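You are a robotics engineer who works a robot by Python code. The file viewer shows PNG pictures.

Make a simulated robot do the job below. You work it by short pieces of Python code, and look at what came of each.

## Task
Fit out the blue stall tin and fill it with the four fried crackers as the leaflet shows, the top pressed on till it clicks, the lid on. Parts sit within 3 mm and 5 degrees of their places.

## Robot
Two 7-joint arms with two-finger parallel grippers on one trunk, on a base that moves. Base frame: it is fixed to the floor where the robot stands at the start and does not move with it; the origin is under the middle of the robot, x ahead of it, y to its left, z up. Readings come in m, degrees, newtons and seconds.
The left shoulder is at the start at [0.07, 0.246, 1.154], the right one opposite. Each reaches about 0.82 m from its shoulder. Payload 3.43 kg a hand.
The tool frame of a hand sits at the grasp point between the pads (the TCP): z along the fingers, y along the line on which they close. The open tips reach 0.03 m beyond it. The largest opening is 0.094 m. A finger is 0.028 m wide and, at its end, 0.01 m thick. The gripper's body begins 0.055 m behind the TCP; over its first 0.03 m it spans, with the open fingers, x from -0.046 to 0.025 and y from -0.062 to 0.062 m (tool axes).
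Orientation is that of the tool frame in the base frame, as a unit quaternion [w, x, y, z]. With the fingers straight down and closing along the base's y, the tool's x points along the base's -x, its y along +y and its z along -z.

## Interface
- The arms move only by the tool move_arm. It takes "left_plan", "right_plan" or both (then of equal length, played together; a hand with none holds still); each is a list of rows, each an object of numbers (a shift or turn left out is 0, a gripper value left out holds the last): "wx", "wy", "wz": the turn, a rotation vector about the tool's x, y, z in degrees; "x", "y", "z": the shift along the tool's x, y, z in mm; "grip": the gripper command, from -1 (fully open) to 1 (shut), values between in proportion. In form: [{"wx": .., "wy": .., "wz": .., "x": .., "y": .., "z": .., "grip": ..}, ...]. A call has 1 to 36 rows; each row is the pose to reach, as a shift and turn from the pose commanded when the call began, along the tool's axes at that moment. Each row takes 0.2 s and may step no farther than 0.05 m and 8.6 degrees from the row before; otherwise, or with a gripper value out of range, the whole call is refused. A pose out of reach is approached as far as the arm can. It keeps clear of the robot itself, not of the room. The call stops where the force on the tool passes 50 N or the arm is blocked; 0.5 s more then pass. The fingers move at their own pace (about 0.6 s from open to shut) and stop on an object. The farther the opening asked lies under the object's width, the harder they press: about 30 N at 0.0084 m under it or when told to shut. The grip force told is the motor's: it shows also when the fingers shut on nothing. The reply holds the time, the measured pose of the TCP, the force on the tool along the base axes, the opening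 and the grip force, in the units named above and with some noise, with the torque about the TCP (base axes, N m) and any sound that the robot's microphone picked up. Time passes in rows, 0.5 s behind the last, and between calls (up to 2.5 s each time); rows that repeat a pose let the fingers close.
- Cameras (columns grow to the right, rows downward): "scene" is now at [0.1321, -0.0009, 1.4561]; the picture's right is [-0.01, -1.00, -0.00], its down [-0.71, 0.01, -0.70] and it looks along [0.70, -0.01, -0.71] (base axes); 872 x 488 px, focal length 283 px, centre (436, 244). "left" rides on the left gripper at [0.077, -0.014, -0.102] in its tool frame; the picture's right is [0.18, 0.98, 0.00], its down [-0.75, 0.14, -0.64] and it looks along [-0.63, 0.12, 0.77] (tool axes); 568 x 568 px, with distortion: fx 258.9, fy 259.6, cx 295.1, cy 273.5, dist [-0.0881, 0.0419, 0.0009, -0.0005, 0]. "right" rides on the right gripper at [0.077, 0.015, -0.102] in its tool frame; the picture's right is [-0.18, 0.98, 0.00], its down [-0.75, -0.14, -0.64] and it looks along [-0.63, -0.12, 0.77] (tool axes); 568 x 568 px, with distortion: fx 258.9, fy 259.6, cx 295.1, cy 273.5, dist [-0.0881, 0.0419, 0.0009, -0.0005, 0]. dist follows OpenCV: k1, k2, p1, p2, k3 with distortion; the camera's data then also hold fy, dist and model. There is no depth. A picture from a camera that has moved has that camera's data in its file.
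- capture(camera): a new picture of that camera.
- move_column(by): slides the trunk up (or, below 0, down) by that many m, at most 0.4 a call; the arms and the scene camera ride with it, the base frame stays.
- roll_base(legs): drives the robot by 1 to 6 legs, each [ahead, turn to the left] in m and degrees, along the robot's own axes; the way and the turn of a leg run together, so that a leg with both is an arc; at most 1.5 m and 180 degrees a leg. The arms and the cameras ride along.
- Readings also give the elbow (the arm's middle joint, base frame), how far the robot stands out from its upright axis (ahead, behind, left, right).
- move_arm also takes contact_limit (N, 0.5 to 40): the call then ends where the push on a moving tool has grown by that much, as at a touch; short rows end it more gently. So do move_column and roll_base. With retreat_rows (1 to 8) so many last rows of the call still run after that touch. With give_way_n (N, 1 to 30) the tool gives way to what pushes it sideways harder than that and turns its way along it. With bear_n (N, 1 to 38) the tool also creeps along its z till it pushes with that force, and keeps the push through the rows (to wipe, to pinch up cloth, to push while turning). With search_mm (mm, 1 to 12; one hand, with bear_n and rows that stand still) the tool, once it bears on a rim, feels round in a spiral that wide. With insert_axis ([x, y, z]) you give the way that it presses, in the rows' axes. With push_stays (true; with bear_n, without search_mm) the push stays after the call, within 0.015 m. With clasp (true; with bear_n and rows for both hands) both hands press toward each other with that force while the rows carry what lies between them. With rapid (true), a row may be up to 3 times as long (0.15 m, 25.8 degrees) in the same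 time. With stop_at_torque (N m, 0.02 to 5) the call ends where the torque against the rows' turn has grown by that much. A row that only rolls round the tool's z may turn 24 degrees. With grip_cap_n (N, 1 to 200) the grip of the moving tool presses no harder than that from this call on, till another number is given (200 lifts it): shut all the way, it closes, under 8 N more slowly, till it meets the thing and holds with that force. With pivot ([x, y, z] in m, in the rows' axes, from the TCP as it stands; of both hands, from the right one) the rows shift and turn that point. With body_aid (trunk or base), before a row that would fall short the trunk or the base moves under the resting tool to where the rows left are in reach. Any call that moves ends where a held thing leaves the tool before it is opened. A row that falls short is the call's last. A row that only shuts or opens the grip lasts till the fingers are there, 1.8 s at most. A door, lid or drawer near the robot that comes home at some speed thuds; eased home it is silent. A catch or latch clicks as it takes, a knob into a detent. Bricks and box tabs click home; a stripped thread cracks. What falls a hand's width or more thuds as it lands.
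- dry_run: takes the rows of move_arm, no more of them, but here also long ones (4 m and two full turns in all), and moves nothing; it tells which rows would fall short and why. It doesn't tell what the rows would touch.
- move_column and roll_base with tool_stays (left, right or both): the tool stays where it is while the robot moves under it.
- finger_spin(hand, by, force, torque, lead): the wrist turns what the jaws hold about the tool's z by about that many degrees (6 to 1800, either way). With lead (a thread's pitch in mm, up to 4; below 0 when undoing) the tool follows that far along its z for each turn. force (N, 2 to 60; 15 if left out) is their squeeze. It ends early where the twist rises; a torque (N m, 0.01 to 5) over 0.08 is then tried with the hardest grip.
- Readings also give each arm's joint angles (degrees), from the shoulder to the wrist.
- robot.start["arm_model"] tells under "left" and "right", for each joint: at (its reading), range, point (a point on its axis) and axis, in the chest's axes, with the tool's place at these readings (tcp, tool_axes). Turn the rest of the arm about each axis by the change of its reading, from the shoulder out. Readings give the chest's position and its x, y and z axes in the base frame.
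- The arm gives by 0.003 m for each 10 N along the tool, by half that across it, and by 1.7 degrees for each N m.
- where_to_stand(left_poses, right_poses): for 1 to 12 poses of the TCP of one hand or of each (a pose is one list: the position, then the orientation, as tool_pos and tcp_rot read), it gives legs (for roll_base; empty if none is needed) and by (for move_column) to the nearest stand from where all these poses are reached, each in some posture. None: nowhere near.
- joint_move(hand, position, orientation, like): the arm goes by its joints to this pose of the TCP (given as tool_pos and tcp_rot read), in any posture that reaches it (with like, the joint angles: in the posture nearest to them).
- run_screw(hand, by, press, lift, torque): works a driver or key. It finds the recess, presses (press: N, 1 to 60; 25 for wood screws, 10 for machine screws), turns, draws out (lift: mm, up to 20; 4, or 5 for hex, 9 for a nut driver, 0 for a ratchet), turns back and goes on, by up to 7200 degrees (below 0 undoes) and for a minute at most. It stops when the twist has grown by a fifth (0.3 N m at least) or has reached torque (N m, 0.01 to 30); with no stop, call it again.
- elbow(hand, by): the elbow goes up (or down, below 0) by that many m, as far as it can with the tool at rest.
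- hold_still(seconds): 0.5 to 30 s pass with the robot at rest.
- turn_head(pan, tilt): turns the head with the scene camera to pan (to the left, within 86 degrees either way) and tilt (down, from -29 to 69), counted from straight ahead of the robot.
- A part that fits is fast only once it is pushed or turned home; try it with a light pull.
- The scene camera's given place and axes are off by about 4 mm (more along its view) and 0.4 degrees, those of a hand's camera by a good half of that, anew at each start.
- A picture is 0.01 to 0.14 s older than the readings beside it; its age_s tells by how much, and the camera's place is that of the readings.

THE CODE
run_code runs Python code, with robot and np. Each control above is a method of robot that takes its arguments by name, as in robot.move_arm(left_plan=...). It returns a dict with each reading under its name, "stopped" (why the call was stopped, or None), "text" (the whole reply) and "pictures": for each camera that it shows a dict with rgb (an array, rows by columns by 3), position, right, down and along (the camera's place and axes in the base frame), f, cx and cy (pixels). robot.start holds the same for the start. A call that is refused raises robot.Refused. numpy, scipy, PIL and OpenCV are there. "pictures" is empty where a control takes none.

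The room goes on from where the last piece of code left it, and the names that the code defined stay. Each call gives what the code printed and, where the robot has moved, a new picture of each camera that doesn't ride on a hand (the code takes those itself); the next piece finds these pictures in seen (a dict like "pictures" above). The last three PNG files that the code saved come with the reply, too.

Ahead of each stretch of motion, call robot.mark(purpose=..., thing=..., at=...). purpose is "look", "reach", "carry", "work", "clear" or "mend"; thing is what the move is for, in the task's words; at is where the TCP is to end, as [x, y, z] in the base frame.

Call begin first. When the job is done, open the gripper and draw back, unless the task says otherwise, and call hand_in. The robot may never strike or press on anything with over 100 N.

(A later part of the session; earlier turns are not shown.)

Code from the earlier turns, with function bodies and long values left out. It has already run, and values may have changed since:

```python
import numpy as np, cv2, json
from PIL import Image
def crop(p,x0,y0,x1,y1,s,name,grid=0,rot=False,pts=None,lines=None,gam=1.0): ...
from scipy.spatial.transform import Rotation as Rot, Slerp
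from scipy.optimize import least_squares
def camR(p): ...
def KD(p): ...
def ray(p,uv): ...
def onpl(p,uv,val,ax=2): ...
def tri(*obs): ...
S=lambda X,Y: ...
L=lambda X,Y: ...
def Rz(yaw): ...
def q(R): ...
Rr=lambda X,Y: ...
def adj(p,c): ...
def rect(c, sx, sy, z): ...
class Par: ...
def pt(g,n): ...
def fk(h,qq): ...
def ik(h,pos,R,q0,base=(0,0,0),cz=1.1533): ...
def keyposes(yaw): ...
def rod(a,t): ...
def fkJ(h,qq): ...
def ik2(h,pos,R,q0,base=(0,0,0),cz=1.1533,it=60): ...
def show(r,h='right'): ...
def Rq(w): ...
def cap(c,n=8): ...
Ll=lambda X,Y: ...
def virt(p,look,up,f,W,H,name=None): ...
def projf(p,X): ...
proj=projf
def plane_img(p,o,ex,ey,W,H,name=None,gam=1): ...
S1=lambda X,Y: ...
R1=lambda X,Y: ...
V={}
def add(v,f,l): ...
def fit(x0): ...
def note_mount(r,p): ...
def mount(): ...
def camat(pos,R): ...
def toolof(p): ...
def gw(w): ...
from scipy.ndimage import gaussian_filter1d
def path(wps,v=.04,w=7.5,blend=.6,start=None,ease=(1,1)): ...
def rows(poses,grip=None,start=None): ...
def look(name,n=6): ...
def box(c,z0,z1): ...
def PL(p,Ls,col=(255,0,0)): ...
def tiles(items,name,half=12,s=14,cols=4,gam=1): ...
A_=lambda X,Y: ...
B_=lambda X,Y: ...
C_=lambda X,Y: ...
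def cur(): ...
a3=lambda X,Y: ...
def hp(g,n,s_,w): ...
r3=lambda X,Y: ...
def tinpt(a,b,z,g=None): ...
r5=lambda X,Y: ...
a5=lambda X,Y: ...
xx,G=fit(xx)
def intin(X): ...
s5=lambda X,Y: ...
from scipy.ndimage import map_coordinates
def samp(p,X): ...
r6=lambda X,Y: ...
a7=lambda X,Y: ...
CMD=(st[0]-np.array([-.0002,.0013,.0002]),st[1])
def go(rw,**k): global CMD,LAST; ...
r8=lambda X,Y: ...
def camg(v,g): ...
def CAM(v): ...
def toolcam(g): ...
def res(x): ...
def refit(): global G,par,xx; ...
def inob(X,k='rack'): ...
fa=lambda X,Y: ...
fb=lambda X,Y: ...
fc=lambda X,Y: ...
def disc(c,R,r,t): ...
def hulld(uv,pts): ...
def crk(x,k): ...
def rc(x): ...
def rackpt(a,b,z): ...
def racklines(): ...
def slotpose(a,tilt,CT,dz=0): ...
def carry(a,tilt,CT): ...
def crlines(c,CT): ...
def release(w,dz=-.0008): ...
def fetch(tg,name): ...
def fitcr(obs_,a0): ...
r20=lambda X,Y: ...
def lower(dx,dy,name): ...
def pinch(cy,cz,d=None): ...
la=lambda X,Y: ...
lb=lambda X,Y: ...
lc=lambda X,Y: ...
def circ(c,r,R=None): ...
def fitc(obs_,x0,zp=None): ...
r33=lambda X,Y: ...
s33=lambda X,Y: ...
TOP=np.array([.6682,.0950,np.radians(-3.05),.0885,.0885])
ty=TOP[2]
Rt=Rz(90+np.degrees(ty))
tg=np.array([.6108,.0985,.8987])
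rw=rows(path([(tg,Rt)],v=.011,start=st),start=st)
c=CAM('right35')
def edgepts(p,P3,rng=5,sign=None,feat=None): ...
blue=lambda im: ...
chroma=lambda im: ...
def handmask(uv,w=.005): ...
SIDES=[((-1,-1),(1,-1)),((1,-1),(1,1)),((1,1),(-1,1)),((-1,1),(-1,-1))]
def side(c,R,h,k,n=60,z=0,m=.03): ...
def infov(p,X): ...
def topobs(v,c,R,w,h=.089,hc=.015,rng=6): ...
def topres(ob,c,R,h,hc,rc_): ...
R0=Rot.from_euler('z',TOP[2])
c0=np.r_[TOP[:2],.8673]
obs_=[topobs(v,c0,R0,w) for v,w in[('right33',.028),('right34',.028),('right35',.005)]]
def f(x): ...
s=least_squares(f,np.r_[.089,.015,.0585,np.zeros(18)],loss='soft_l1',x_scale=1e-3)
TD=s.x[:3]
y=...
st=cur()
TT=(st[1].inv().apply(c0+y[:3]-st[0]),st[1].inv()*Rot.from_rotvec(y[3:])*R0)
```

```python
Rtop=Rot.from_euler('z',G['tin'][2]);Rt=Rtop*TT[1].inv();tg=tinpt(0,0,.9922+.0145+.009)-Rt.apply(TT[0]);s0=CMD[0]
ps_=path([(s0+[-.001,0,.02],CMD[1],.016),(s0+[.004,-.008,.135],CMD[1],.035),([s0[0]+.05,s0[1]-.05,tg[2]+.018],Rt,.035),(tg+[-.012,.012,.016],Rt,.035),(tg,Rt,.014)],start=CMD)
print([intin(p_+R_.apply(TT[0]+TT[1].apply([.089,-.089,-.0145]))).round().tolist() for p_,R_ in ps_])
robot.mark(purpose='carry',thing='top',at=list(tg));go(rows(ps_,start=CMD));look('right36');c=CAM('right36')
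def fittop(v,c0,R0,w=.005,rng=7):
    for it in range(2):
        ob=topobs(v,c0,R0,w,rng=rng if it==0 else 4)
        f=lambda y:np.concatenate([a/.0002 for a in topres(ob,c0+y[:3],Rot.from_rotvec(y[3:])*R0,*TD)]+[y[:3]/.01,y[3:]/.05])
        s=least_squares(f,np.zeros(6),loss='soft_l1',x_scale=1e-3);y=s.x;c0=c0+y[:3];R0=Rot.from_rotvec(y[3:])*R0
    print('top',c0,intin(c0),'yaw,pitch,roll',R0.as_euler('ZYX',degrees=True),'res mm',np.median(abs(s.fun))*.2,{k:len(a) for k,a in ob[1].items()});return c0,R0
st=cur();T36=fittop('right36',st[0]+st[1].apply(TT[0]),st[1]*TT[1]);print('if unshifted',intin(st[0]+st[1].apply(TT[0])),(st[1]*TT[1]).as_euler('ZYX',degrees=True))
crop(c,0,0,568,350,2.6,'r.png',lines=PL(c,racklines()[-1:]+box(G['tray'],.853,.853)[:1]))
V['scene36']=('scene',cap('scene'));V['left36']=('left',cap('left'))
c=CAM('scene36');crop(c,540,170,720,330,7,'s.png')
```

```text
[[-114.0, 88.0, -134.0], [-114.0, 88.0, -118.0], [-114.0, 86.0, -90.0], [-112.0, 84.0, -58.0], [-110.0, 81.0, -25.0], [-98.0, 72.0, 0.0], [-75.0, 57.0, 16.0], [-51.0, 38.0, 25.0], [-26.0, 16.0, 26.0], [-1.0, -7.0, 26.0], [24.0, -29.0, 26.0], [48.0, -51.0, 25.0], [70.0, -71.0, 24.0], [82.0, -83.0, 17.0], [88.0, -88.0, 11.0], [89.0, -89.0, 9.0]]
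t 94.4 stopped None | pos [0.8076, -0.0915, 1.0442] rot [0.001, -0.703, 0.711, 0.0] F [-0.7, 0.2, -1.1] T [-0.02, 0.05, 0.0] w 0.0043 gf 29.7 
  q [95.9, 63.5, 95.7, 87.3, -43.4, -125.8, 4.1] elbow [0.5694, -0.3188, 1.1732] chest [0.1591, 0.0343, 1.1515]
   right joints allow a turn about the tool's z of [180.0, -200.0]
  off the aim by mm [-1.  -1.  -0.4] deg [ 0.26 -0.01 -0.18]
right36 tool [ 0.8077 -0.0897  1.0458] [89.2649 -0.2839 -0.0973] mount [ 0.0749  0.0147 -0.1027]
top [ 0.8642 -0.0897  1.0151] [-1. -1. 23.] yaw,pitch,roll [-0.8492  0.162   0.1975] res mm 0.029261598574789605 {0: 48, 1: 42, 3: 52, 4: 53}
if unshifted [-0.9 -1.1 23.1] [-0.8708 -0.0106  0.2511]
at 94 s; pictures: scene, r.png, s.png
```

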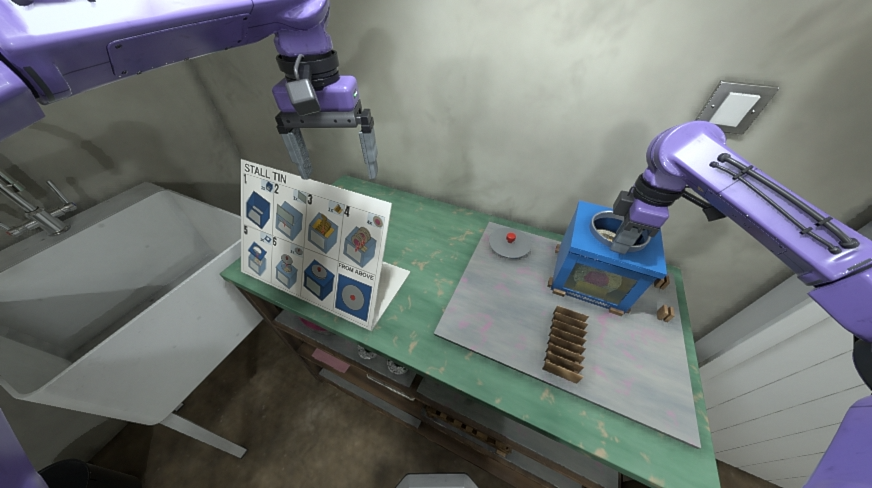

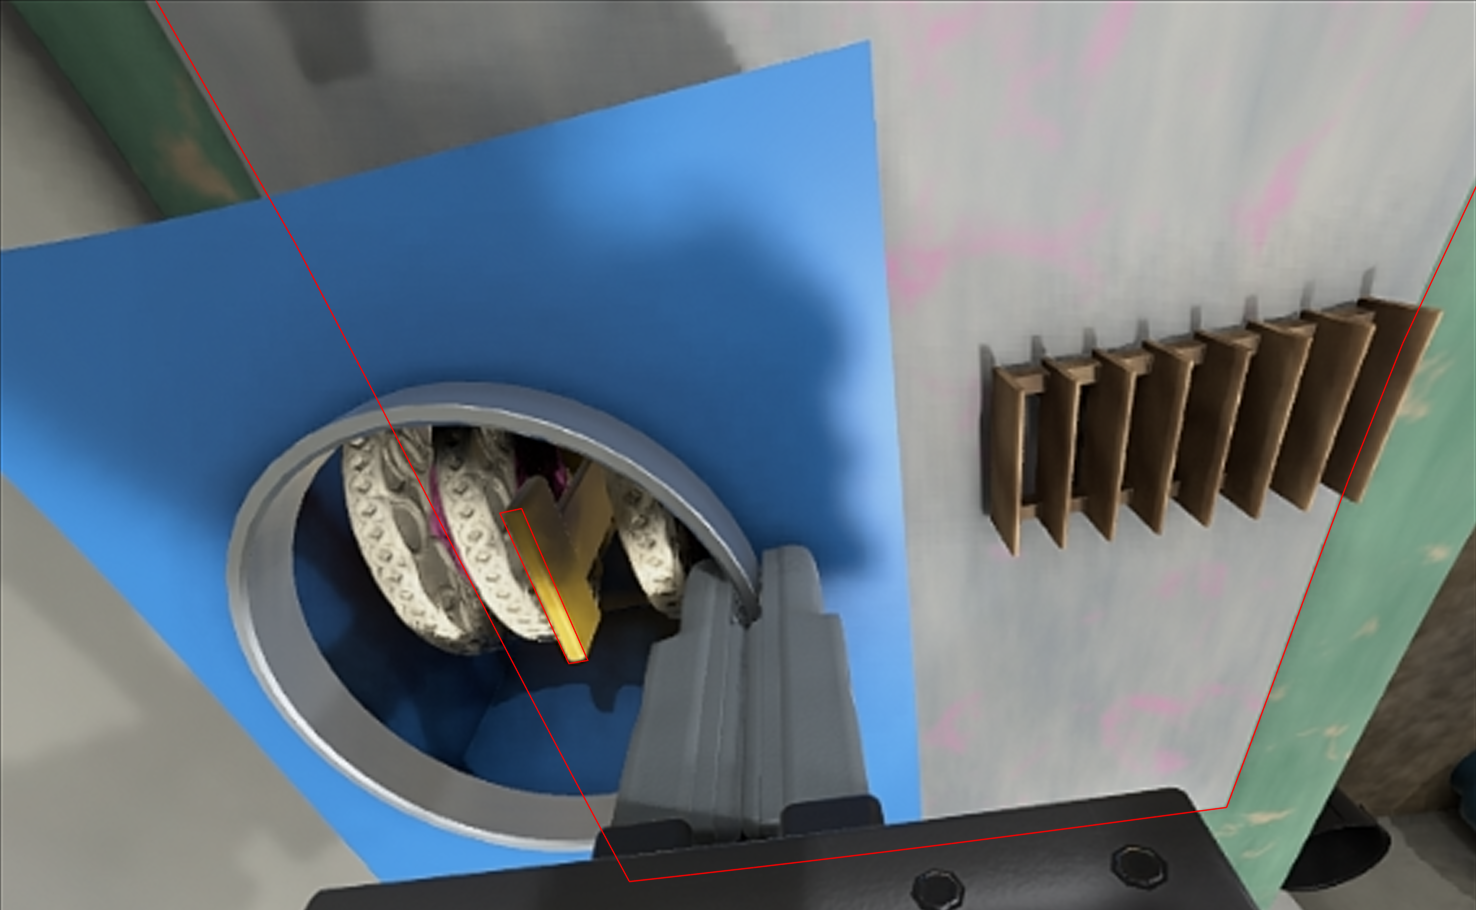

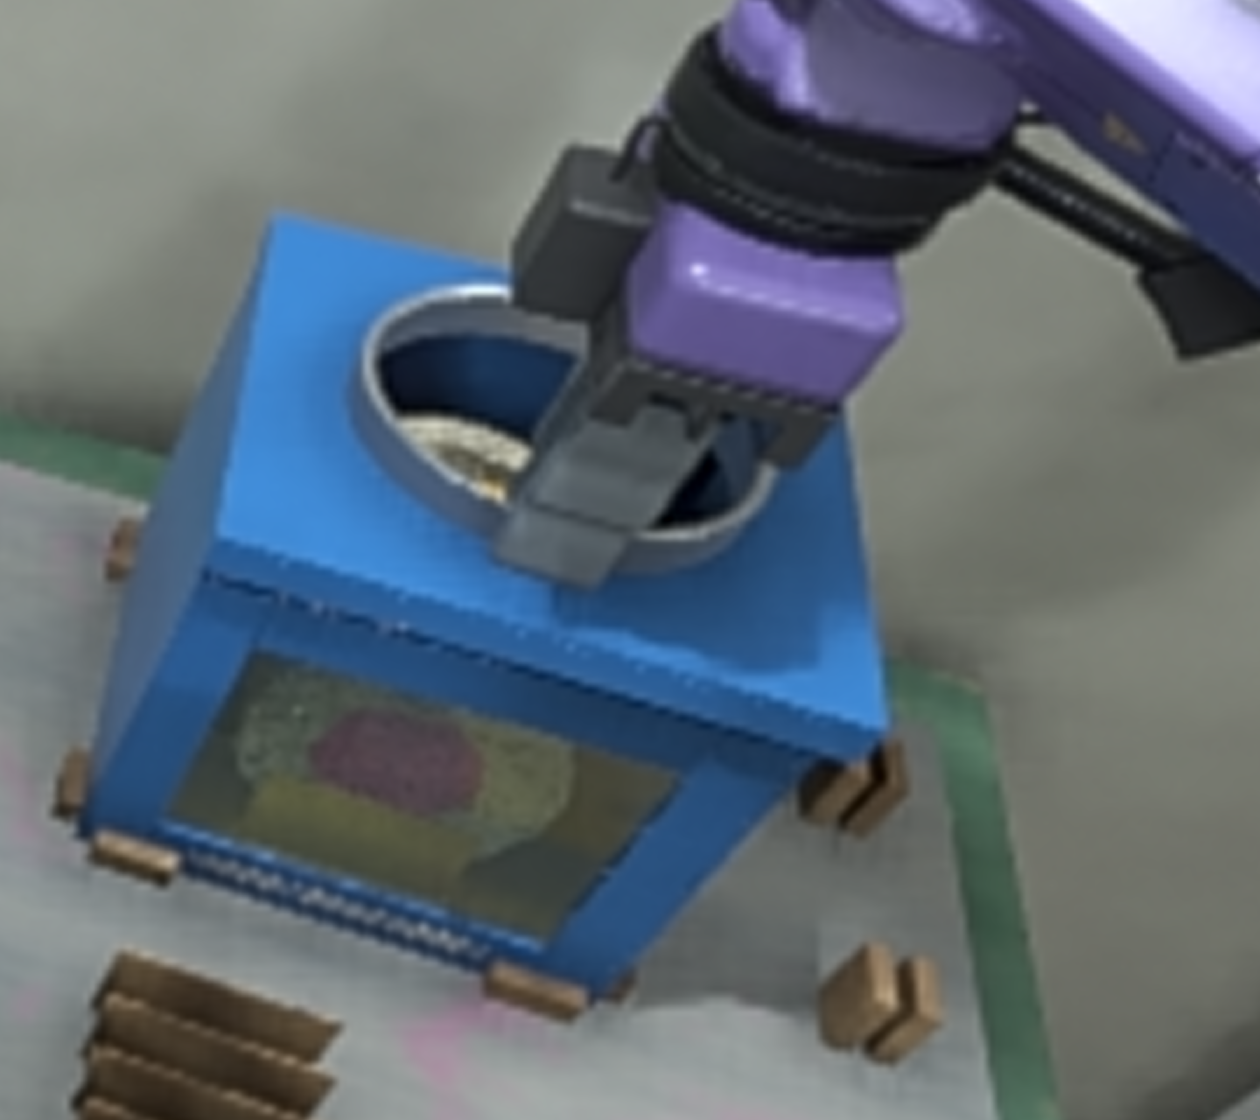

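```python
tc0=np.array([G['tin'][0],G['tin'][1],.9922]);tR0=Rot.from_euler('z',G['tin'][2])
def tinobs(v,sides,d=np.zeros(3),rng=9):
    p=CAM(v);o={}
    for k in sides:
        X=side(tc0+d,tR0,.0846,k,n=120);X=X[infov(p,X)]
        if len(X)<3: continue
        # outward edge: blue falls off; find the sign from the geometry
        uv=proj(p,X);t=uv[len(uv)//2+1]-uv[len(uv)//2];m=X[len(X)//2];out=proj(p,m+(m-tc0-d)*.02)[0]-uv[len(uv)//2]
        e=edgepts(p,X,rng,feat=blue,sign=-np.sign(np.dot([-t[1],t[0]],out)))
        if len(e):
            e=e[handmask(e,V[v][1]['w'])]
            if len(e)>3: o[k]=np.array([ray(p,a)[1] for a in e])
    return p['position'],o
TV={'right10':[0,3],'right11':[0,1,3],'right15':[0,1,3],'right20':[1,2,3],'right25':[1,2,3],'right30':[0,1,3],'right31':[0,1,3],'right5':[0,1,2],'right7':[0,1,2],'right2':[1,2]}
tob={v:tinobs(v,k) for v,k in TV.items()}
def f(x):
    r=[]
    for i,(v,ob) in enumerate(tob.items()):
        y=x[5+6*i:11+6*i];Rv=Rot.from_rotvec(y[3:]);cc=ob[0]+Rv.apply(tc0+x[1:4]-ob[0])+y[:3]
        r+=[a/.0004 for a in topres(ob,cc,Rv*Rot.from_euler('z',x[4])*tR0,x[0],0,0)]+[y[:3]/.0008,y[3:]/.0015]
    return np.concatenate(r+[[x[3]/.001]])
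s=least_squares(f,np.r_[.0846,np.zeros(4+6*len(tob))],loss='cauchy',x_scale=1e-3);x=s.x;print('half',x[0],'shift',x[1:4]*1000,'yaw',np.degrees(G['tin'][2]+x[4]),np.median(abs(s.fun))*.4)
TINC=tc0+x[1:4];TINY=G['tin'][2]+x[4];TINH=x[0];REG={}
for i,v in enumerate(tob):
    y=x[5+6*i:11+6*i];print(v,np.round(y[:3]*1000,1),np.round(np.degrees(y[3:]),2))
    p=dict(CAM(v));Rv=Rot.from_rotvec(y[3:]).inv();p['position']=p['position']-y[:3]
    for k in('right','down','along'): p[k]=Rv.apply(p[k])
    REG[v]=p
def patch(p,x0,y0,z,W,H,st_): return plane_img(p,[x0,y0,z],[st_,0,0],[0,st_,0],W,H).astype(np.float32)
def shift(pa,pb,x0,y0,z,W,H,st_,feat,m=20):
    A=feat(patch(pa,x0,y0,z,W,H,st_));B=feat(patch(pb,x0-m*st_,y0-m*st_,z,W+2*m,H+2*m,st_))
    r=cv2.matchTemplate(cv2.GaussianBlur(B,(0,0),1.5),cv2.GaussianBlur(A,(0,0),1.5),cv2.TM_CCOEFF_NORMED);j,i=np.unravel_index(r.argmax(),r.shape);return np.round([(i-m)*st_*1000,(j-m)*st_*1000,r.max()],2)
pink=lambda a:(a[...,0]-a[...,1])/(a.sum(2)+30);yel=lambda a:np.clip((a[...,1]-a[...,2])/(a.sum(2)+30),.03,.17)
c=CAM('right36')
for v in['right30','right31','right7','right5','right10']:
    print(v,'stain',shift(REG[v],c,.70,-.165,.853,220,220,.00025,pink),'T',shift(REG[v],c,.862,-.118,.9855,50,240,.00025,yel) if v[-2:] in('30','31') else '','wood',shift(REG[v],c,.685,-.095,.884,130,350,.00025,lambda a:a.sum(2)) if v[-2:] in('30',) else '')
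Image.fromarray(np.hstack([plane_img(p,[.85,-.125,.9855],[.0001,0,0],[0,.0001,0],360,750,gam=.7) for p in(REG['right30'],REG['right25'],REG['right20'],c)])).save('a.png')
```

```text
half 0.08455461849461696 shift [0.5867 0.3657 0.8537] yaw -0.5800818194230863 0.036663431715877604
right10 [-0.4 -0.5  0.2] [0.05 0.01 0.  ]
right11 [-0.  -0.4  0.3] [-0.06 -0.01 -0.  ]
right15 [0.1 0.8 0.6] [ 0.08  0.01 -0.  ]
right20 [ 1.3  1.1 -1. ] [-0.15  0.01  0.06]
right25 [ 1.5 -0.   1.2] [-0.09 -0.01 -0.04]
right30 [-0.8  0.1  0.2] [-0.17 -0.   -0.02]
right31 [ 0.9 -0.2 -0.4] [-0.01  0.    0.02]
right5 [-0.3  0.  -0.1] [-0.09  0.08  0.02]
right7 [-0.2  0.2 -0.2] [-0.17  0.01  0.  ]
right2 [-0.  -0.3 -0.1] [-0.01  0.02 -0.03]
right30 stain [-2.25  0.    0.96] T [1.   2.5  0.95] wood [-0.25  0.    0.96]
right31 stain [5.   0.25 0.96] T [1.   3.   0.93] wood 
right7 stain [-2.25 -0.5   0.85] T  wood 
right5 stain [-2.25 -0.25  0.87] T  wood 
right10 stain [-2.5   0.75  0.1 ] T  wood
at 94 s; pictures: a.png
```

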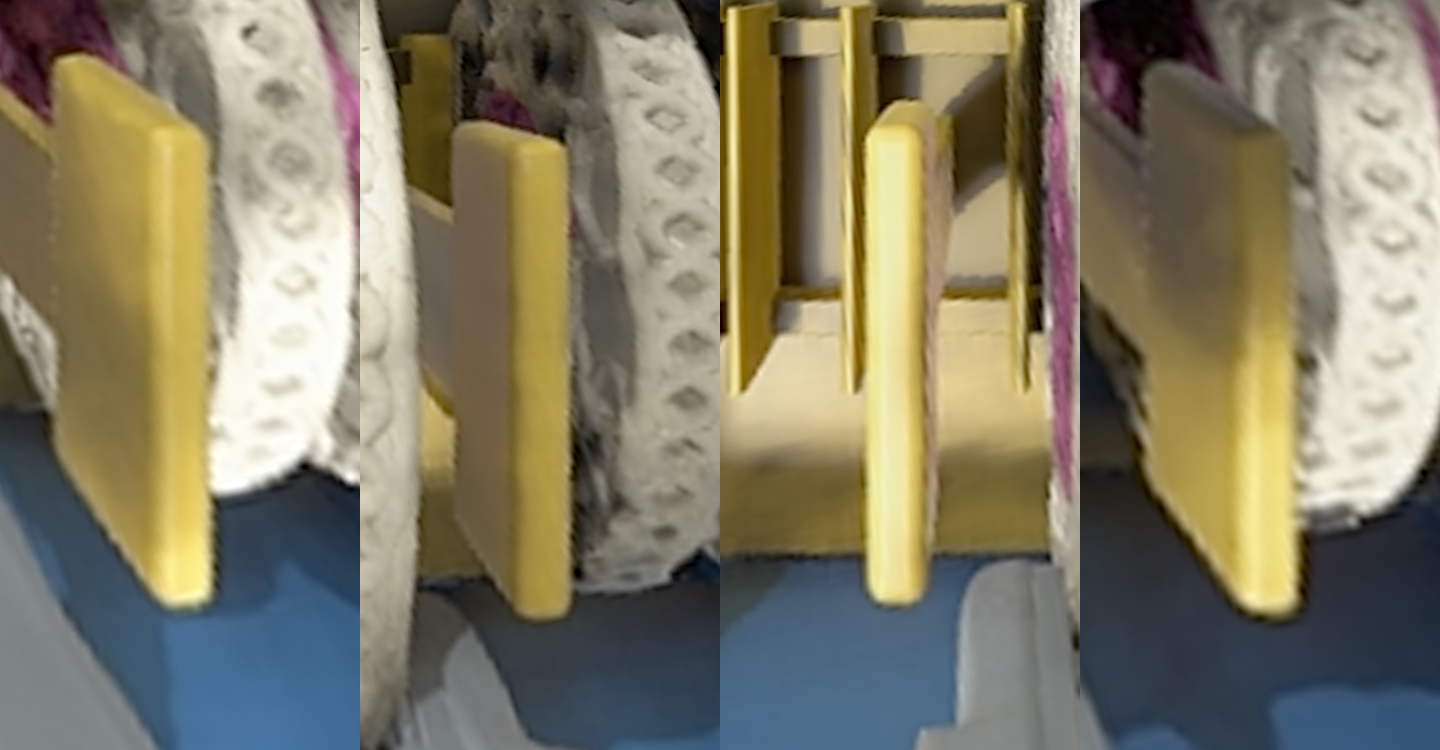

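```python
st=cur();TT=(st[1].inv().apply(T36[0]-st[0]),st[1].inv()*T36[1])
Rt=Rot.from_euler('z',-.6,degrees=True)*TT[1].inv();p1=np.r_[.8658,-.0884,T36[0][2]]-Rt.apply(TT[0]);print(p1-st[0])
zs=-np.array([1.5,3,4.5,6,7.5,9,10.5,12,13.5,15,16.5,18,19.5,21,22.5,24])/1000
robot.mark(purpose='carry',thing='top',at=list(p1+[0,0,-.019]))
go(rows([(p1+[0,0,z],Rt) for z in zs],start=st),contact_limit=3);look('right37');c=CAM('right37')
st=cur();T37=fittop('right37',st[0]+st[1].apply(TT[0]),st[1]*TT[1])
crop(c,0,0,568,350,2.6,'r.png',lines=PL(c,racklines()[-1:]))
V['scene37']=('scene',cap('scene'));crop(CAM('scene37'),540,170,720,330,7,'s.png')
```

```text
[ 0.0015  0.0012 -0.0002]
t 98.0 stopped stopped in row 15 (right hand): the force on the tool changed by as much as was asked; the commanded pose now lies on the row's line, as far along as the tool got | pos [0.8106, -0.088, 1.0259] rot [-0.001, -0.706, 0.709, -0.002] F [-1.7, 0.4, -1.4] T [0.13, 0.02, 0.02] w 0.0043 gf 30.2 
  q [92.4, 63.3, 97.4, 87.5, -46.5, -123.7, 2.4] elbow [0.5706, -0.3178, 1.1591] chest [0.1601, 0.0346, 1.149]
   right joints allow a turn about the tool's z of [180.0, -200.0]
   heard snap
   stopped in row 15 (right hand) the force on the tool changed by as much as was asked; the commanded pose now lies on the row's line, as far along as the tool got
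  off the aim by mm [ 0.3 -0.   3.7] deg [-0.12  0.1   0.02]
right37 tool [ 0.8102 -0.0879  1.0257] [89.684   0.2389 -0.1522] mount [ 0.0762  0.0152 -0.1012]
top [ 0.8668 -0.0877  0.9952] [1.6 1.1 3. ] yaw,pitch,roll [-0.4366 -0.0182 -0.2958] res mm 0.028213620712022602 {0: 48, 1: 42, 3: 52, 4: 53}
at 98 s; pictures: scene, r.png, s.png
```

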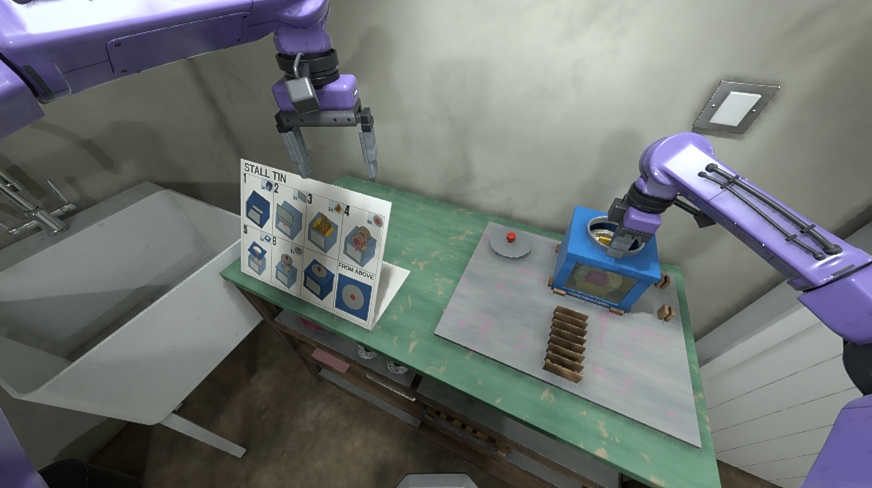

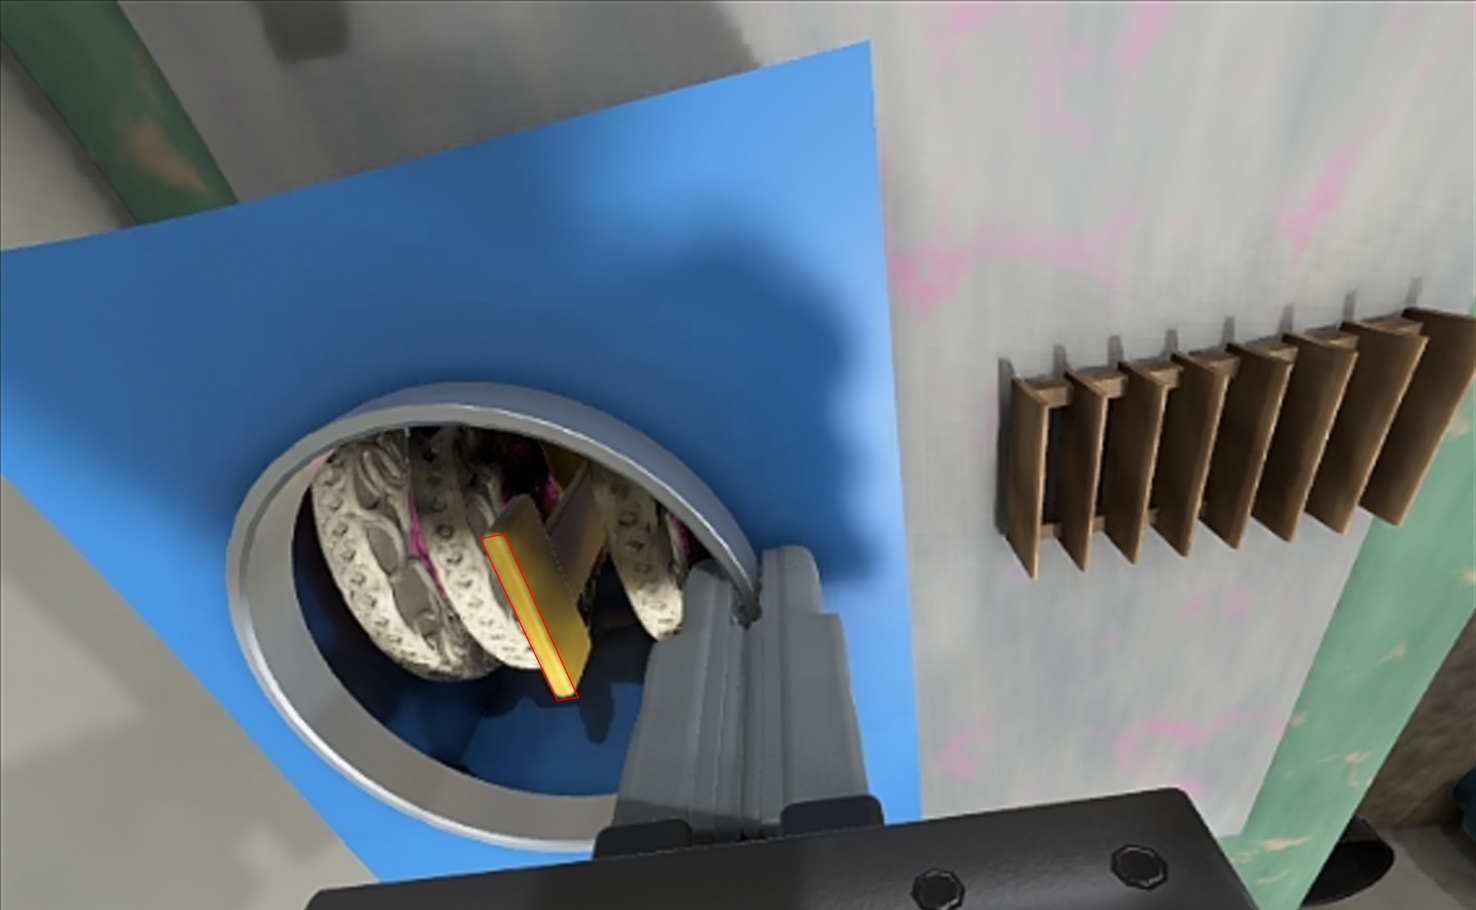

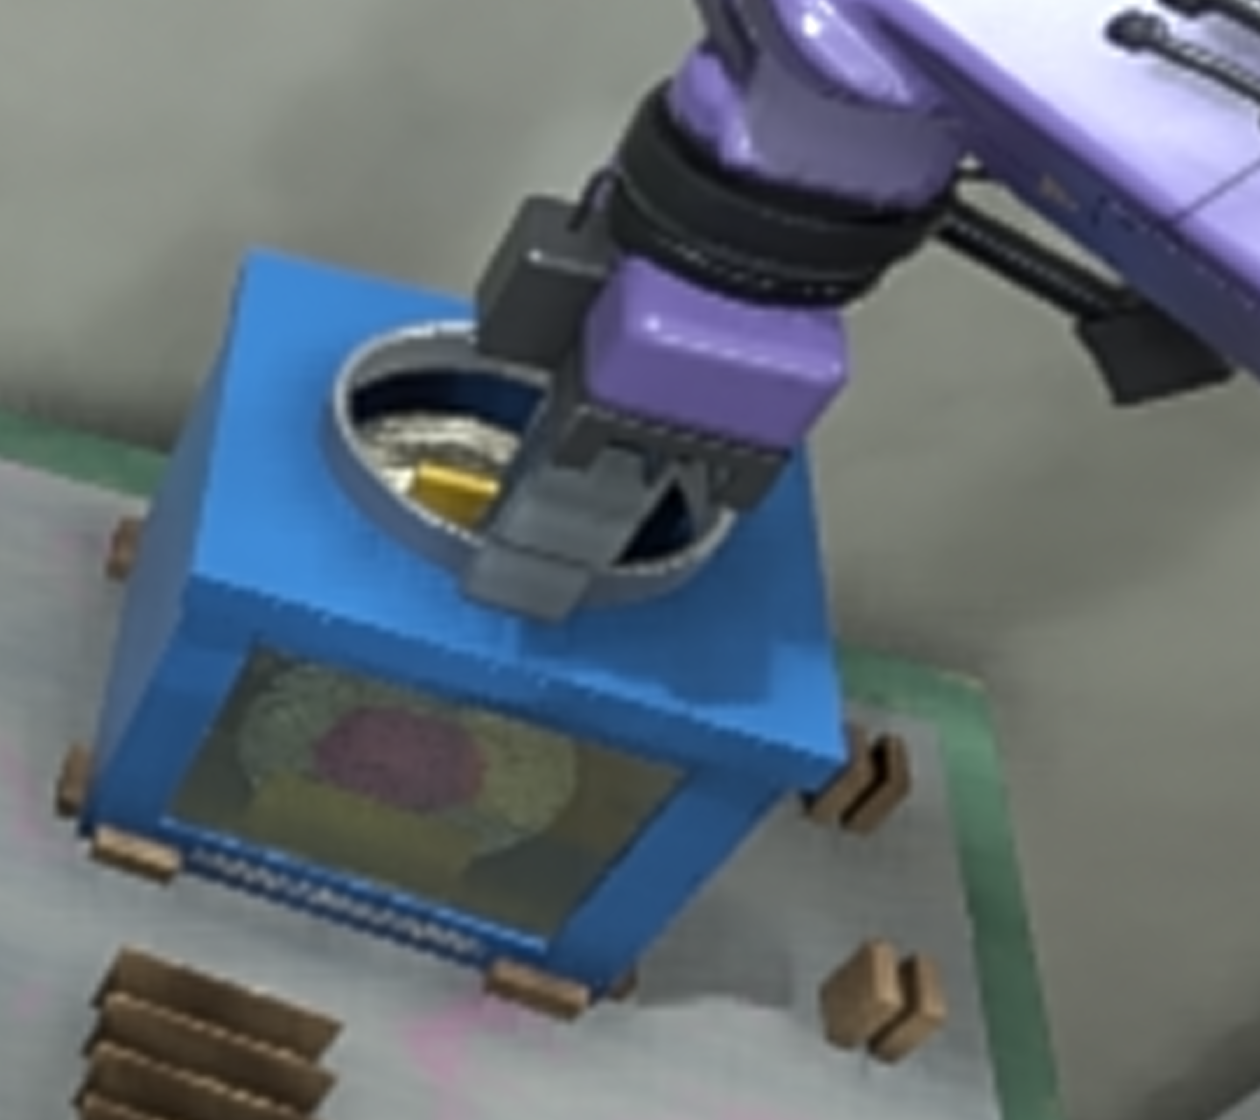

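```python
st=cur();robot.mark(purpose='work',thing='top',at=list(st[0]+[0,0,-.001]))
go([dict(z=z) for z in(1,2,3,4,5,6)],contact_limit=12);look('right38')
st=cur();T38=fittop('right38',st[0]+st[1].apply(TT[0]),st[1]*TT[1])
```

```text
t 99.5 stopped None | pos [0.8105, -0.088, 1.0259] rot [0.0, -0.705, 0.709, -0.004] F [0.5, 0.4, 9.1] T [0.0, 0.08, -0.03] w 0.0043 gf 30.1 
  q [92.3, 63.3, 97.3, 87.4, -46.9, -123.3, 2.1] elbow [0.5706, -0.3178, 1.1591] chest [0.1573, 0.035, 1.1501]
   right joints allow a turn about the tool's z of [180.0, -200.0]
  off the aim by mm [-1.   1.   6.2] deg [-0.04 -0.21  0.05]
right38 tool [ 0.8093 -0.0869  1.0259] [89.729   0.2776 -0.3614] mount [ 0.0754  0.0159 -0.1014]
top [ 0.8659 -0.0867  0.9954] [0.7 2.1 3.2] yaw,pitch,roll [-0.3935 -0.0287 -0.317 ] res mm 0.029146668803728404 {0: 48, 1: 42, 3: 52, 4: 53}
at 100 s; pictures: scene
```

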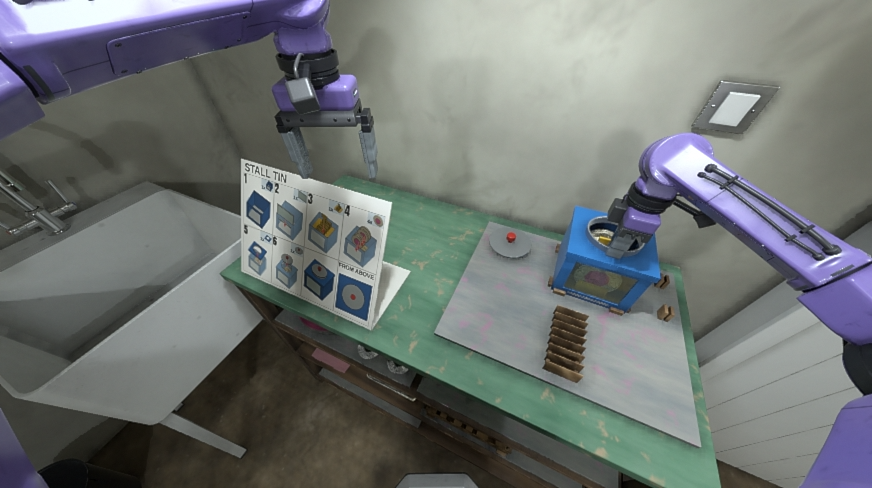

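```python
st=cur();robot.mark(purpose='work',thing='top',at=list(st[0]+[0,0,.001]))
go([dict(z=z) for z in(-2.5,-5,-7,-8.2,-8.2,-8.2)]);look('right39')
st=cur();T39=fittop('right39',st[0]+st[1].apply(TT[0]),st[1]*TT[1])
for b in[(175,190,235,275),(385,135,450,225)]:
    g_=lambda v:V[v][1]['rgb'][b[1]:b[3],b[0]:b[2]].mean(2)
    print([np.round(cv2.phaseCorrelate(g_('right37'),g_(v),cv2.createHanningWindow((b[2]-b[0],b[3]-b[1]),cv2.CV_64F))[0],2) for v in('right38','right39')])
```

```text
t 100.8 stopped None | pos [0.8114, -0.0874, 1.0263] rot [-0.001, -0.706, 0.709, -0.001] F [0.4, 1.2, -5.7] T [0.01, 0.13, 0.01] w 0.0043 gf 30.3 
  q [92.9, 63.2, 96.9, 87.4, -46.2, -123.8, 2.4] elbow [0.5723, -0.3191, 1.1608] chest [0.1597, 0.0356, 1.1495]
   left_mean force [0.07, -0.14, 0.27]
   right_mean force [-0.35, 0.74, -5.26]
   right joints allow a turn about the tool's z of [180.0, -200.0]
  off the aim by mm [ 0.6 -2.  -7.4] deg [ 0.1   0.3  -0.04]
right39 tool [ 0.8098 -0.0888  1.0267] [89.694   0.1801 -0.0575] mount [ 0.0778  0.0165 -0.1019]
top [ 0.8663 -0.0886  0.9961] [1.1 0.2 3.9] yaw,pitch,roll [-0.4077  0.1257 -0.2357] res mm 0.028575421138120338 {0: 48, 1: 42, 3: 52, 4: 53}
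[array([ 0.34, -0.27]), array([ 0.09, -0.07])]
[array([0.49, 0.15]), array([-0.08, -0.01])]
at 101 s; pictures: scene
```

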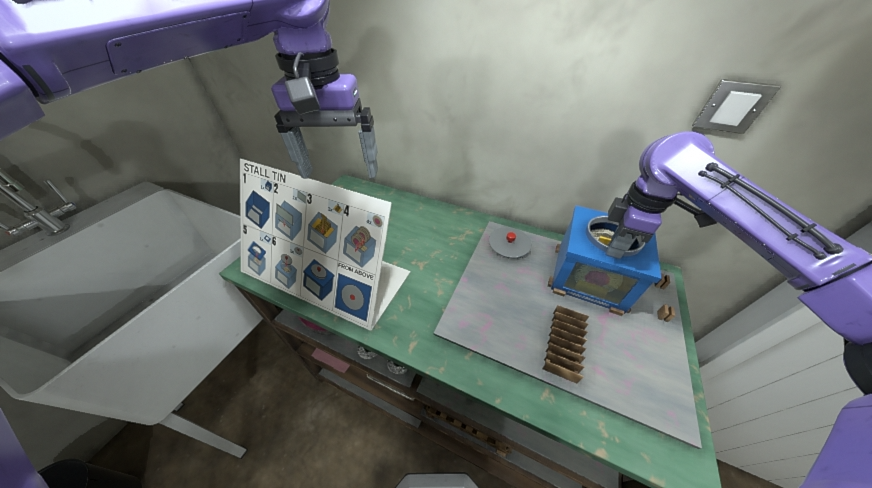

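```python
st=cur();CMD=(st[0]+[0,0,.0018],st[1])
K=np.array([.8965,.1313,.881]);RL=Rot.from_euler('z',40,degrees=True)*Rot.from_euler('y',-16,degrees=True)*Rz(0);print(RL.apply([0,0,1]))
gp=K-RL.apply([0,0,.020]);tg=gp-RL.apply([0,0,.028])
c0_=(CMD[0]+CMD[1].apply([0,0,.0015]),CMD[1])
ps_=path([(c0_[0]+[0,0,.034],c0_[1],.02),([.868,.098,1.03],RL),(tg,RL,.03)],start=c0_,blend=.5)
print([(intin(p_+R_.apply([0,0,.03])).round().tolist(),intin(p_+R_.apply([.077,.015,-.102])).round().tolist()) for p_,R_ in ps_])
d=robot.dry_run(right_plan=rows(ps_+[(gp,RL)],start=CMD))['text'];print(d)
if 'fall short' not in d:
    robot.mark(purpose='clear',thing='top',at=list(c0_[0]))
    go([dict(z=1.5,grip=gw(.02))])
    robot.mark(purpose='reach',thing='lid',at=list(tg))
    go(rows(ps_,start=CMD,grip=lambda i,n:gw(.044) if i>=3 else None));look('right40');c=CAM('right40')
    crop(c,60,0,540,340,3,'r.png',lines=[proj(c,circ([.8965,.1313,.8626],.0609)),proj(c,circ([.8965,.1313,.886],.011))])
    V['scene40']=('scene',cap('scene'))
```

```text
[ 0.2112  0.1772 -0.9613]
[([-55.0, -1.0, 13.0], [-70.0, -78.0, 145.0]), ([-55.0, 0.0, 30.0], [-70.0, -76.0, 162.0]), ([-50.0, 16.0, 36.0], [-72.0, -62.0, 166.0]), ([-42.0, 43.0, 32.0], [-75.0, -36.0, 159.0]), ([-33.0, 71.0, 28.0], [-78.0, -9.0, 151.0]), ([-24.0, 98.0, 23.0], [-81.0, 20.0, 143.0]), ([-15.0, 126.0, 19.0], [-84.0, 51.0, 134.0]), ([-6.0, 153.0, 15.0], [-86.0, 83.0, 126.0]), ([2.0, 179.0, 10.0], [-87.0, 115.0, 117.0]), ([9.0, 195.0, -7.0], [-84.0, 135.0, 99.0]), ([14.0, 203.0, -34.0], [-79.0, 142.0, 71.0]), ([19.0, 210.0, -63.0], [-74.0, 149.0, 43.0]), ([24.0, 216.0, -87.0], [-70.0, 155.0, 19.0]), ([25.0, 217.0, -94.0], [-69.0, 157.0, 12.0])]
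every row is in reach
t 101.7 stopped None | pos [0.8104, -0.0876, 1.027] rot [-0.001, -0.706, 0.709, -0.001] F [0.5, -0.2, 0.3] T [0.0, 0.01, 0.01] w 0.0205 gf 0.1 
  q [92.9, 63.2, 96.8, 87.4, -46.1, -123.7, 2.4] elbow [0.5723, -0.3191, 1.1608] chest [0.1599, 0.0345, 1.1501]
   right joints allow a turn about the tool's z of [180.0, -200.0]
  off the aim by mm [-0.5 -0.1 -0.1] deg [0.01 0.02 0.  ]
t 105.1 stopped None | pos [0.8872, 0.1253, 0.9269] rot [0.133, -0.34, 0.93, 0.049] F [0.4, 0.6, 0.6] T [0.0, -0.02, 0.02] w 0.0442 gf 0.1 
  q [85.5, 29.6, 90.8, 56.7, -71.8, -83.9, 36.7] elbow [0.6176, -0.1548, 1.1292] chest [0.1595, 0.0345, 1.1503]
   right joints allow a turn about the tool's z of [140.0, -210.0]
  off the aim by mm [-0.2  0.7 -0.6] deg [ 0.2  -0.23  0.16]
right40 tool [0.8862 0.1235 0.9266] [ 40.1623 -16.3022   0.0066] mount [ 0.0784  0.0141 -0.1017]
at 105 s; pictures: scene, r.png
```

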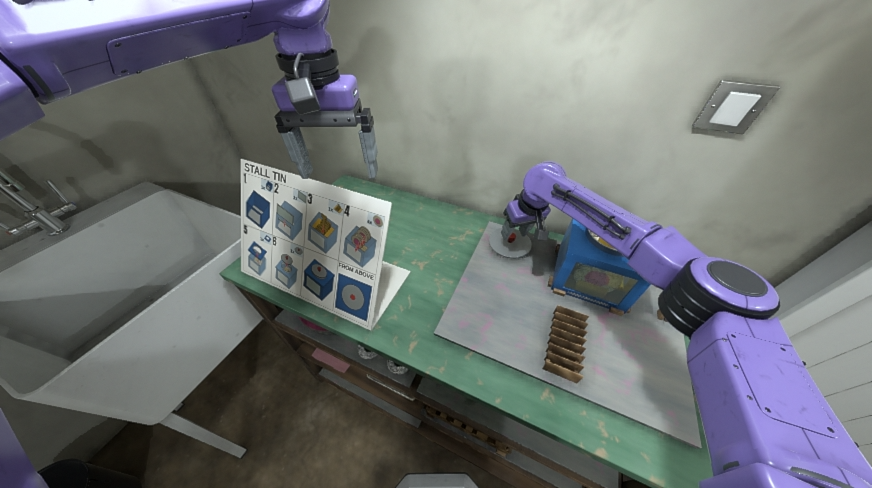

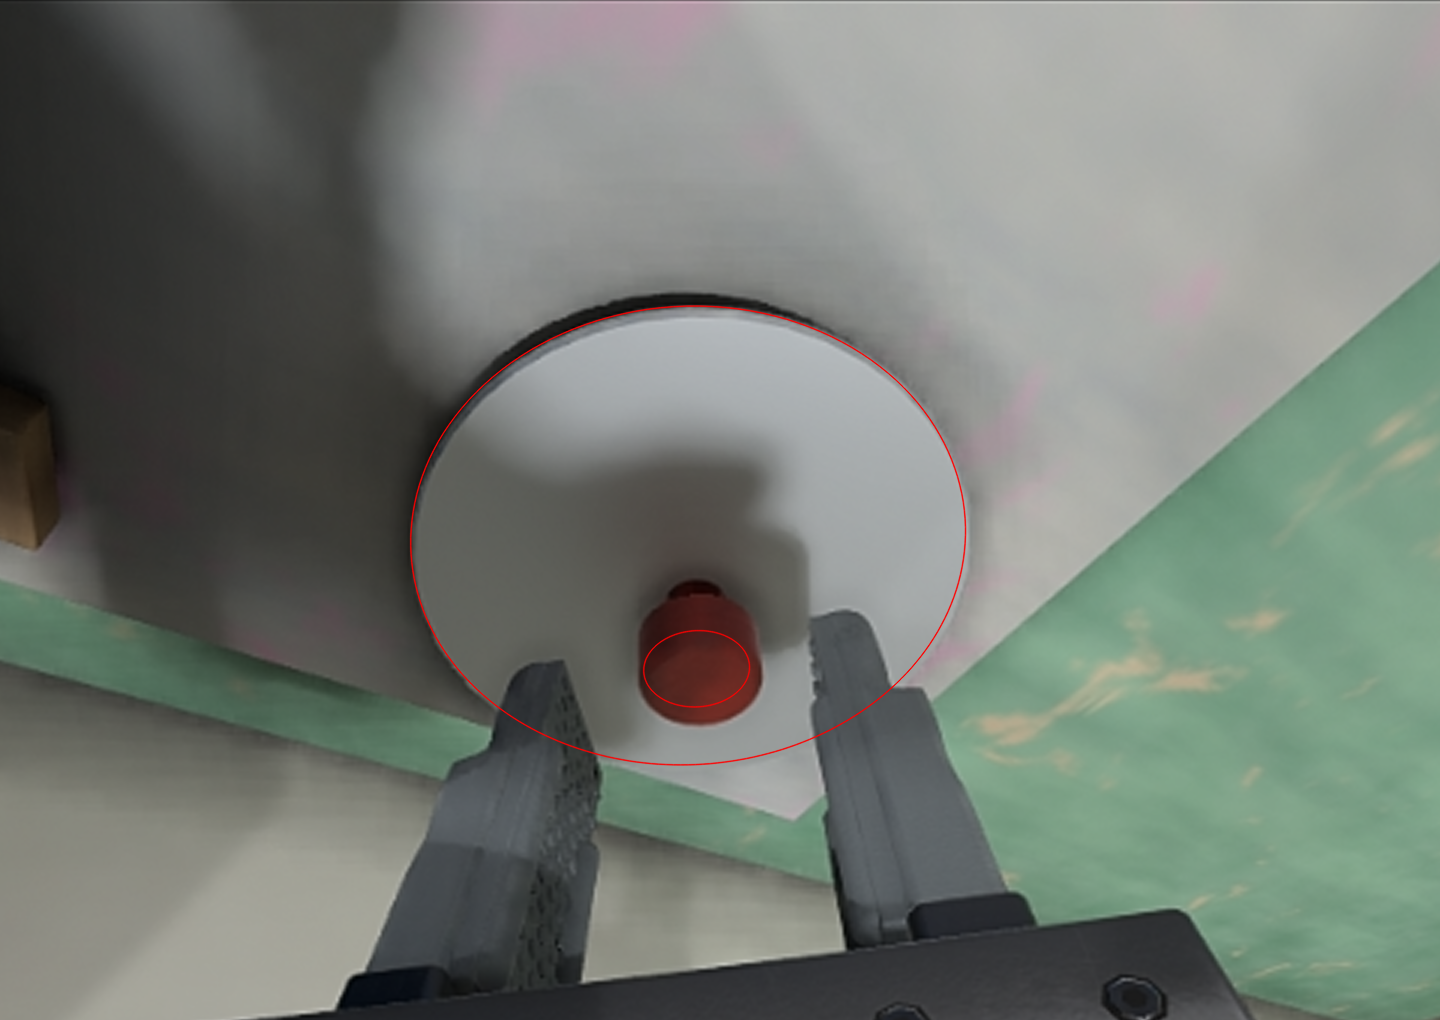

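```python
st=cur();gp=np.array([.8962,.1319,.8815])-RL.apply([0,0,.020])
robot.mark(purpose='reach',thing='lid',at=list(gp))
rw=rows(path([(gp,RL)],v=.013,start=st),start=st);rw.append(dict(rw[-1],grip=1.0))
go(rw);look('right41');c=CAM('right41')
crop(c,150,70,430,320,5,'r.png',lines=[proj(c,circ([.8962,.1319,.8626],.0609))],grid=10)
```

```text
t 106.8 stopped None | pos [0.8918, 0.1283, 0.9018] rot [0.129, -0.335, 0.932, 0.047] F [-1.4, -0.1, 0.2] T [-0.02, 0.0, 0.0] w 0.0242 gf 30.0 
  q [82.6, 26.4, 92.1, 51.1, -73.6, -82.2, 34.1] elbow [0.6142, -0.1398, 1.1168] chest [0.1596, 0.0346, 1.1502]
   right joints allow a turn about the tool's z of [140.0, -200.0]
  off the aim by mm [-0.1  0.8 -0.2] deg [ 0.11  0.11 -0.24]
right41 tool [0.892  0.1285 0.901 ] [ 39.5882 -15.7434   0.1491] mount [ 0.0763  0.0145 -0.1006]
at 107 s; pictures: scene, r.png
```

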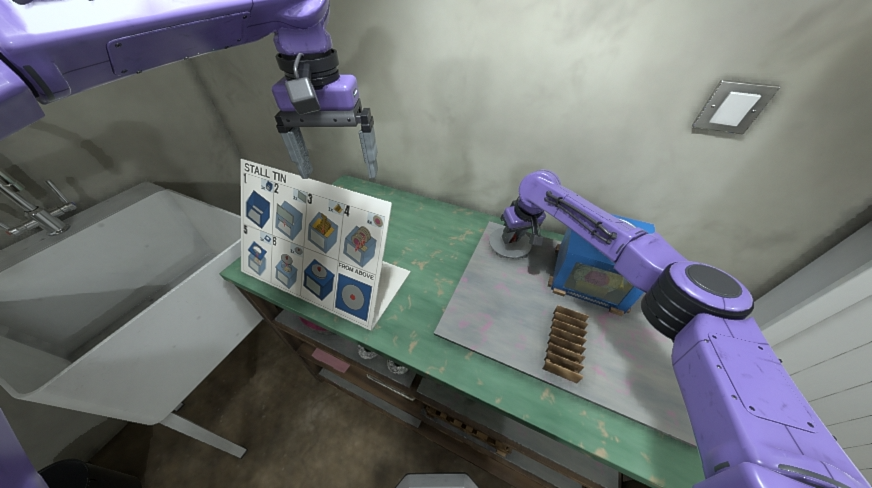

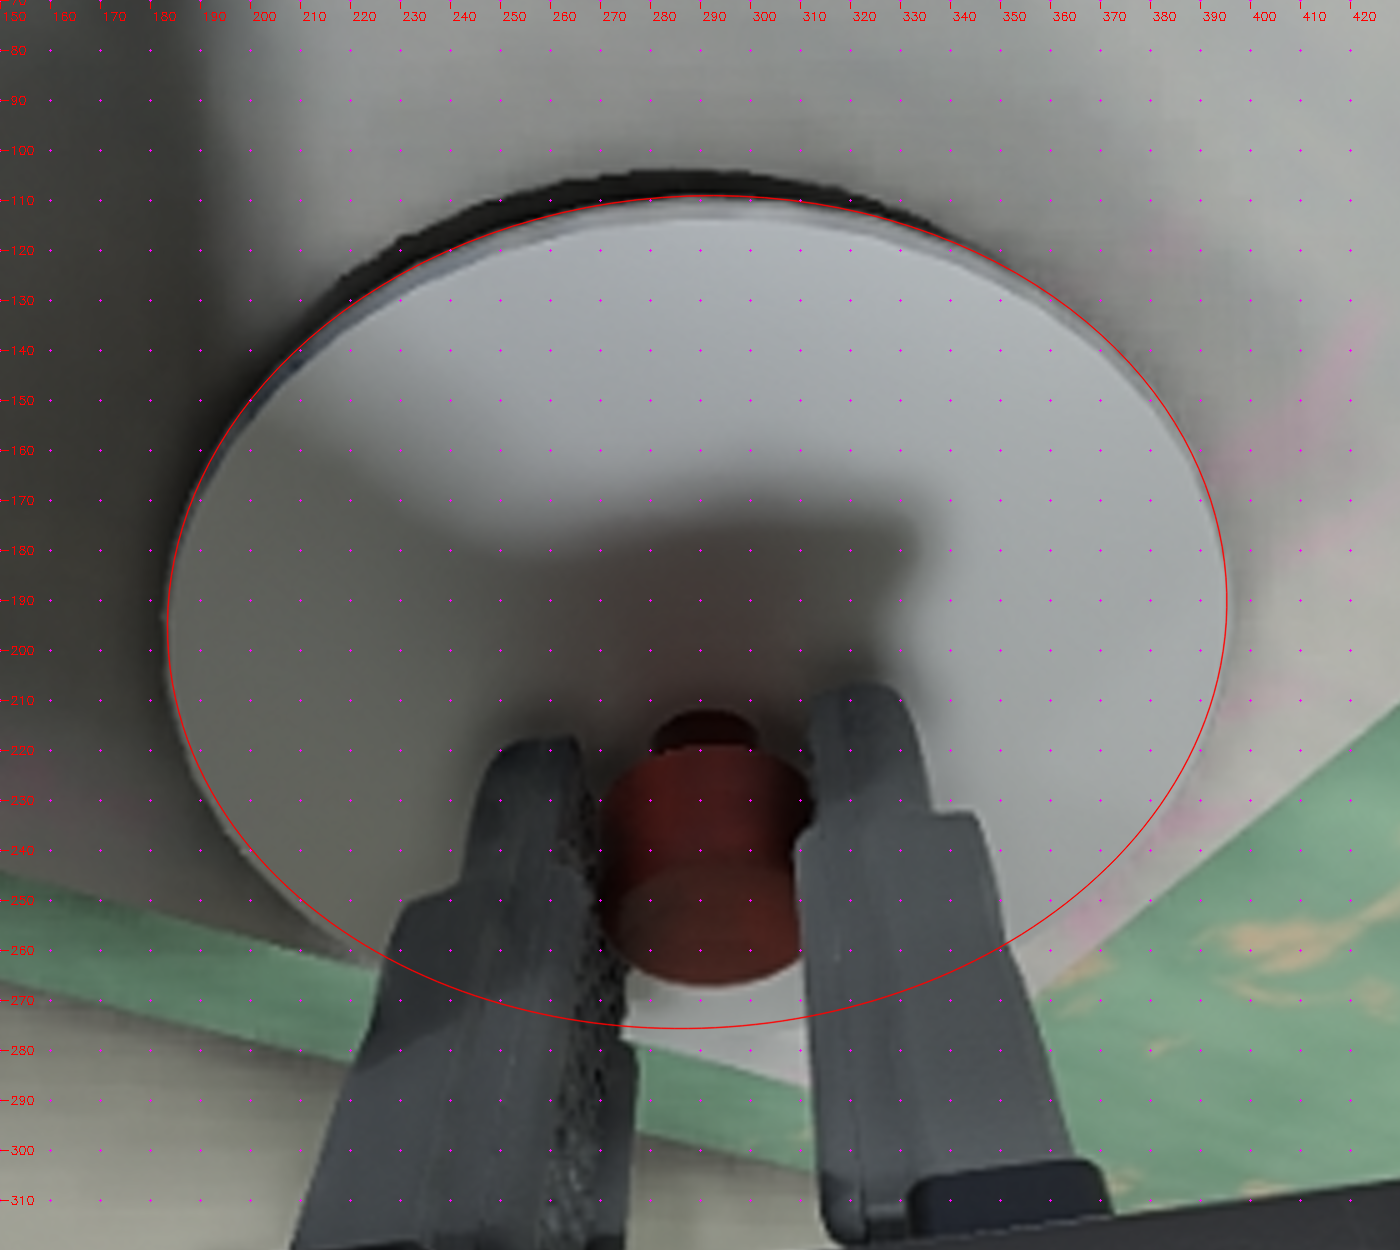

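```python
st=cur();LT=st[1].inv().apply(np.array([.8963,.1321,.8626])-st[0]);RLg=st[1]
tg=np.array([.8663,-.0879,.8626+.1645])-RLg.apply(LT);s0=CMD[0]
ps_=path([(s0+[0,0,.02],RLg,.018),(s0+[-.008,-.018,.145],RLg),(s0+[-.016,-.085,.186],RLg),(tg+[.002,.016,.017],RLg),(tg,RLg,.014)],start=CMD)
print([intin(p_+R_.apply(LT)+[0,-.061,-.0096]).round().tolist() for p_,R_ in ps_])
rw=rows(ps_,start=CMD);d=robot.dry_run(right_plan=rw)['text'];print(d)
if 'fall short' not in d:
    robot.mark(purpose='carry',thing='lid',at=list(tg));go(rw);look('right42');c=CAM('right42');st=cur()
    TP=[.8663,-.0879,np.radians(-.42),.0892,.0892]
    crop(c,90,0,500,330,3.6,'r.png',lines=[(proj(c,circ(st[0]+st[1].apply(LT),.0609,st[1]*RLg.inv())),(0,255,0)),proj(c,circ([.8663,-.0879,1.0102],.0587))]+PL(c,box(TP,.9953,.9953)[:1]))
    crop(c,150,70,430,320,5,'a.png',grid=10)
```

```text
[[29.0, 160.0, -133.0], [29.0, 158.0, -112.0], [27.0, 154.0, -78.0], [24.0, 148.0, -39.0], [22.0, 138.0, -3.0], [18.0, 113.0, 23.0], [15.0, 80.0, 40.0], [11.0, 42.0, 45.0], [8.0, 3.0, 44.0], [5.0, -32.0, 42.0], [3.0, -51.0, 34.0], [2.0, -58.0, 27.0], [2.0, -60.0, 25.0]]
every row is in reach
t 110.0 stopped None | pos [0.8625, -0.0906, 1.0652] rot [0.128, -0.336, 0.932, 0.048] F [-0.8, 0.0, -0.9] T [0.03, 0.0, 0.02] w 0.0242 gf 30.1 
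  q [95.3, 65.1, 98.7, 83.2, -56.3, -106.7, 37.4] elbow [0.5634, -0.3257, 1.1692] chest [0.1608, 0.0348, 1.1509]
   right joints allow a turn about the tool's z of [140.0, -210.0]
  off the aim by mm [-0.1  0.5 -1.7] deg [-0.05 -0.05  0.04]
right42 tool [ 0.8619 -0.091   1.0638] [ 39.6463 -15.7519   0.0804] mount [ 0.0776  0.0149 -0.1002]
at 110 s; pictures: scene, r.png, a.png
```

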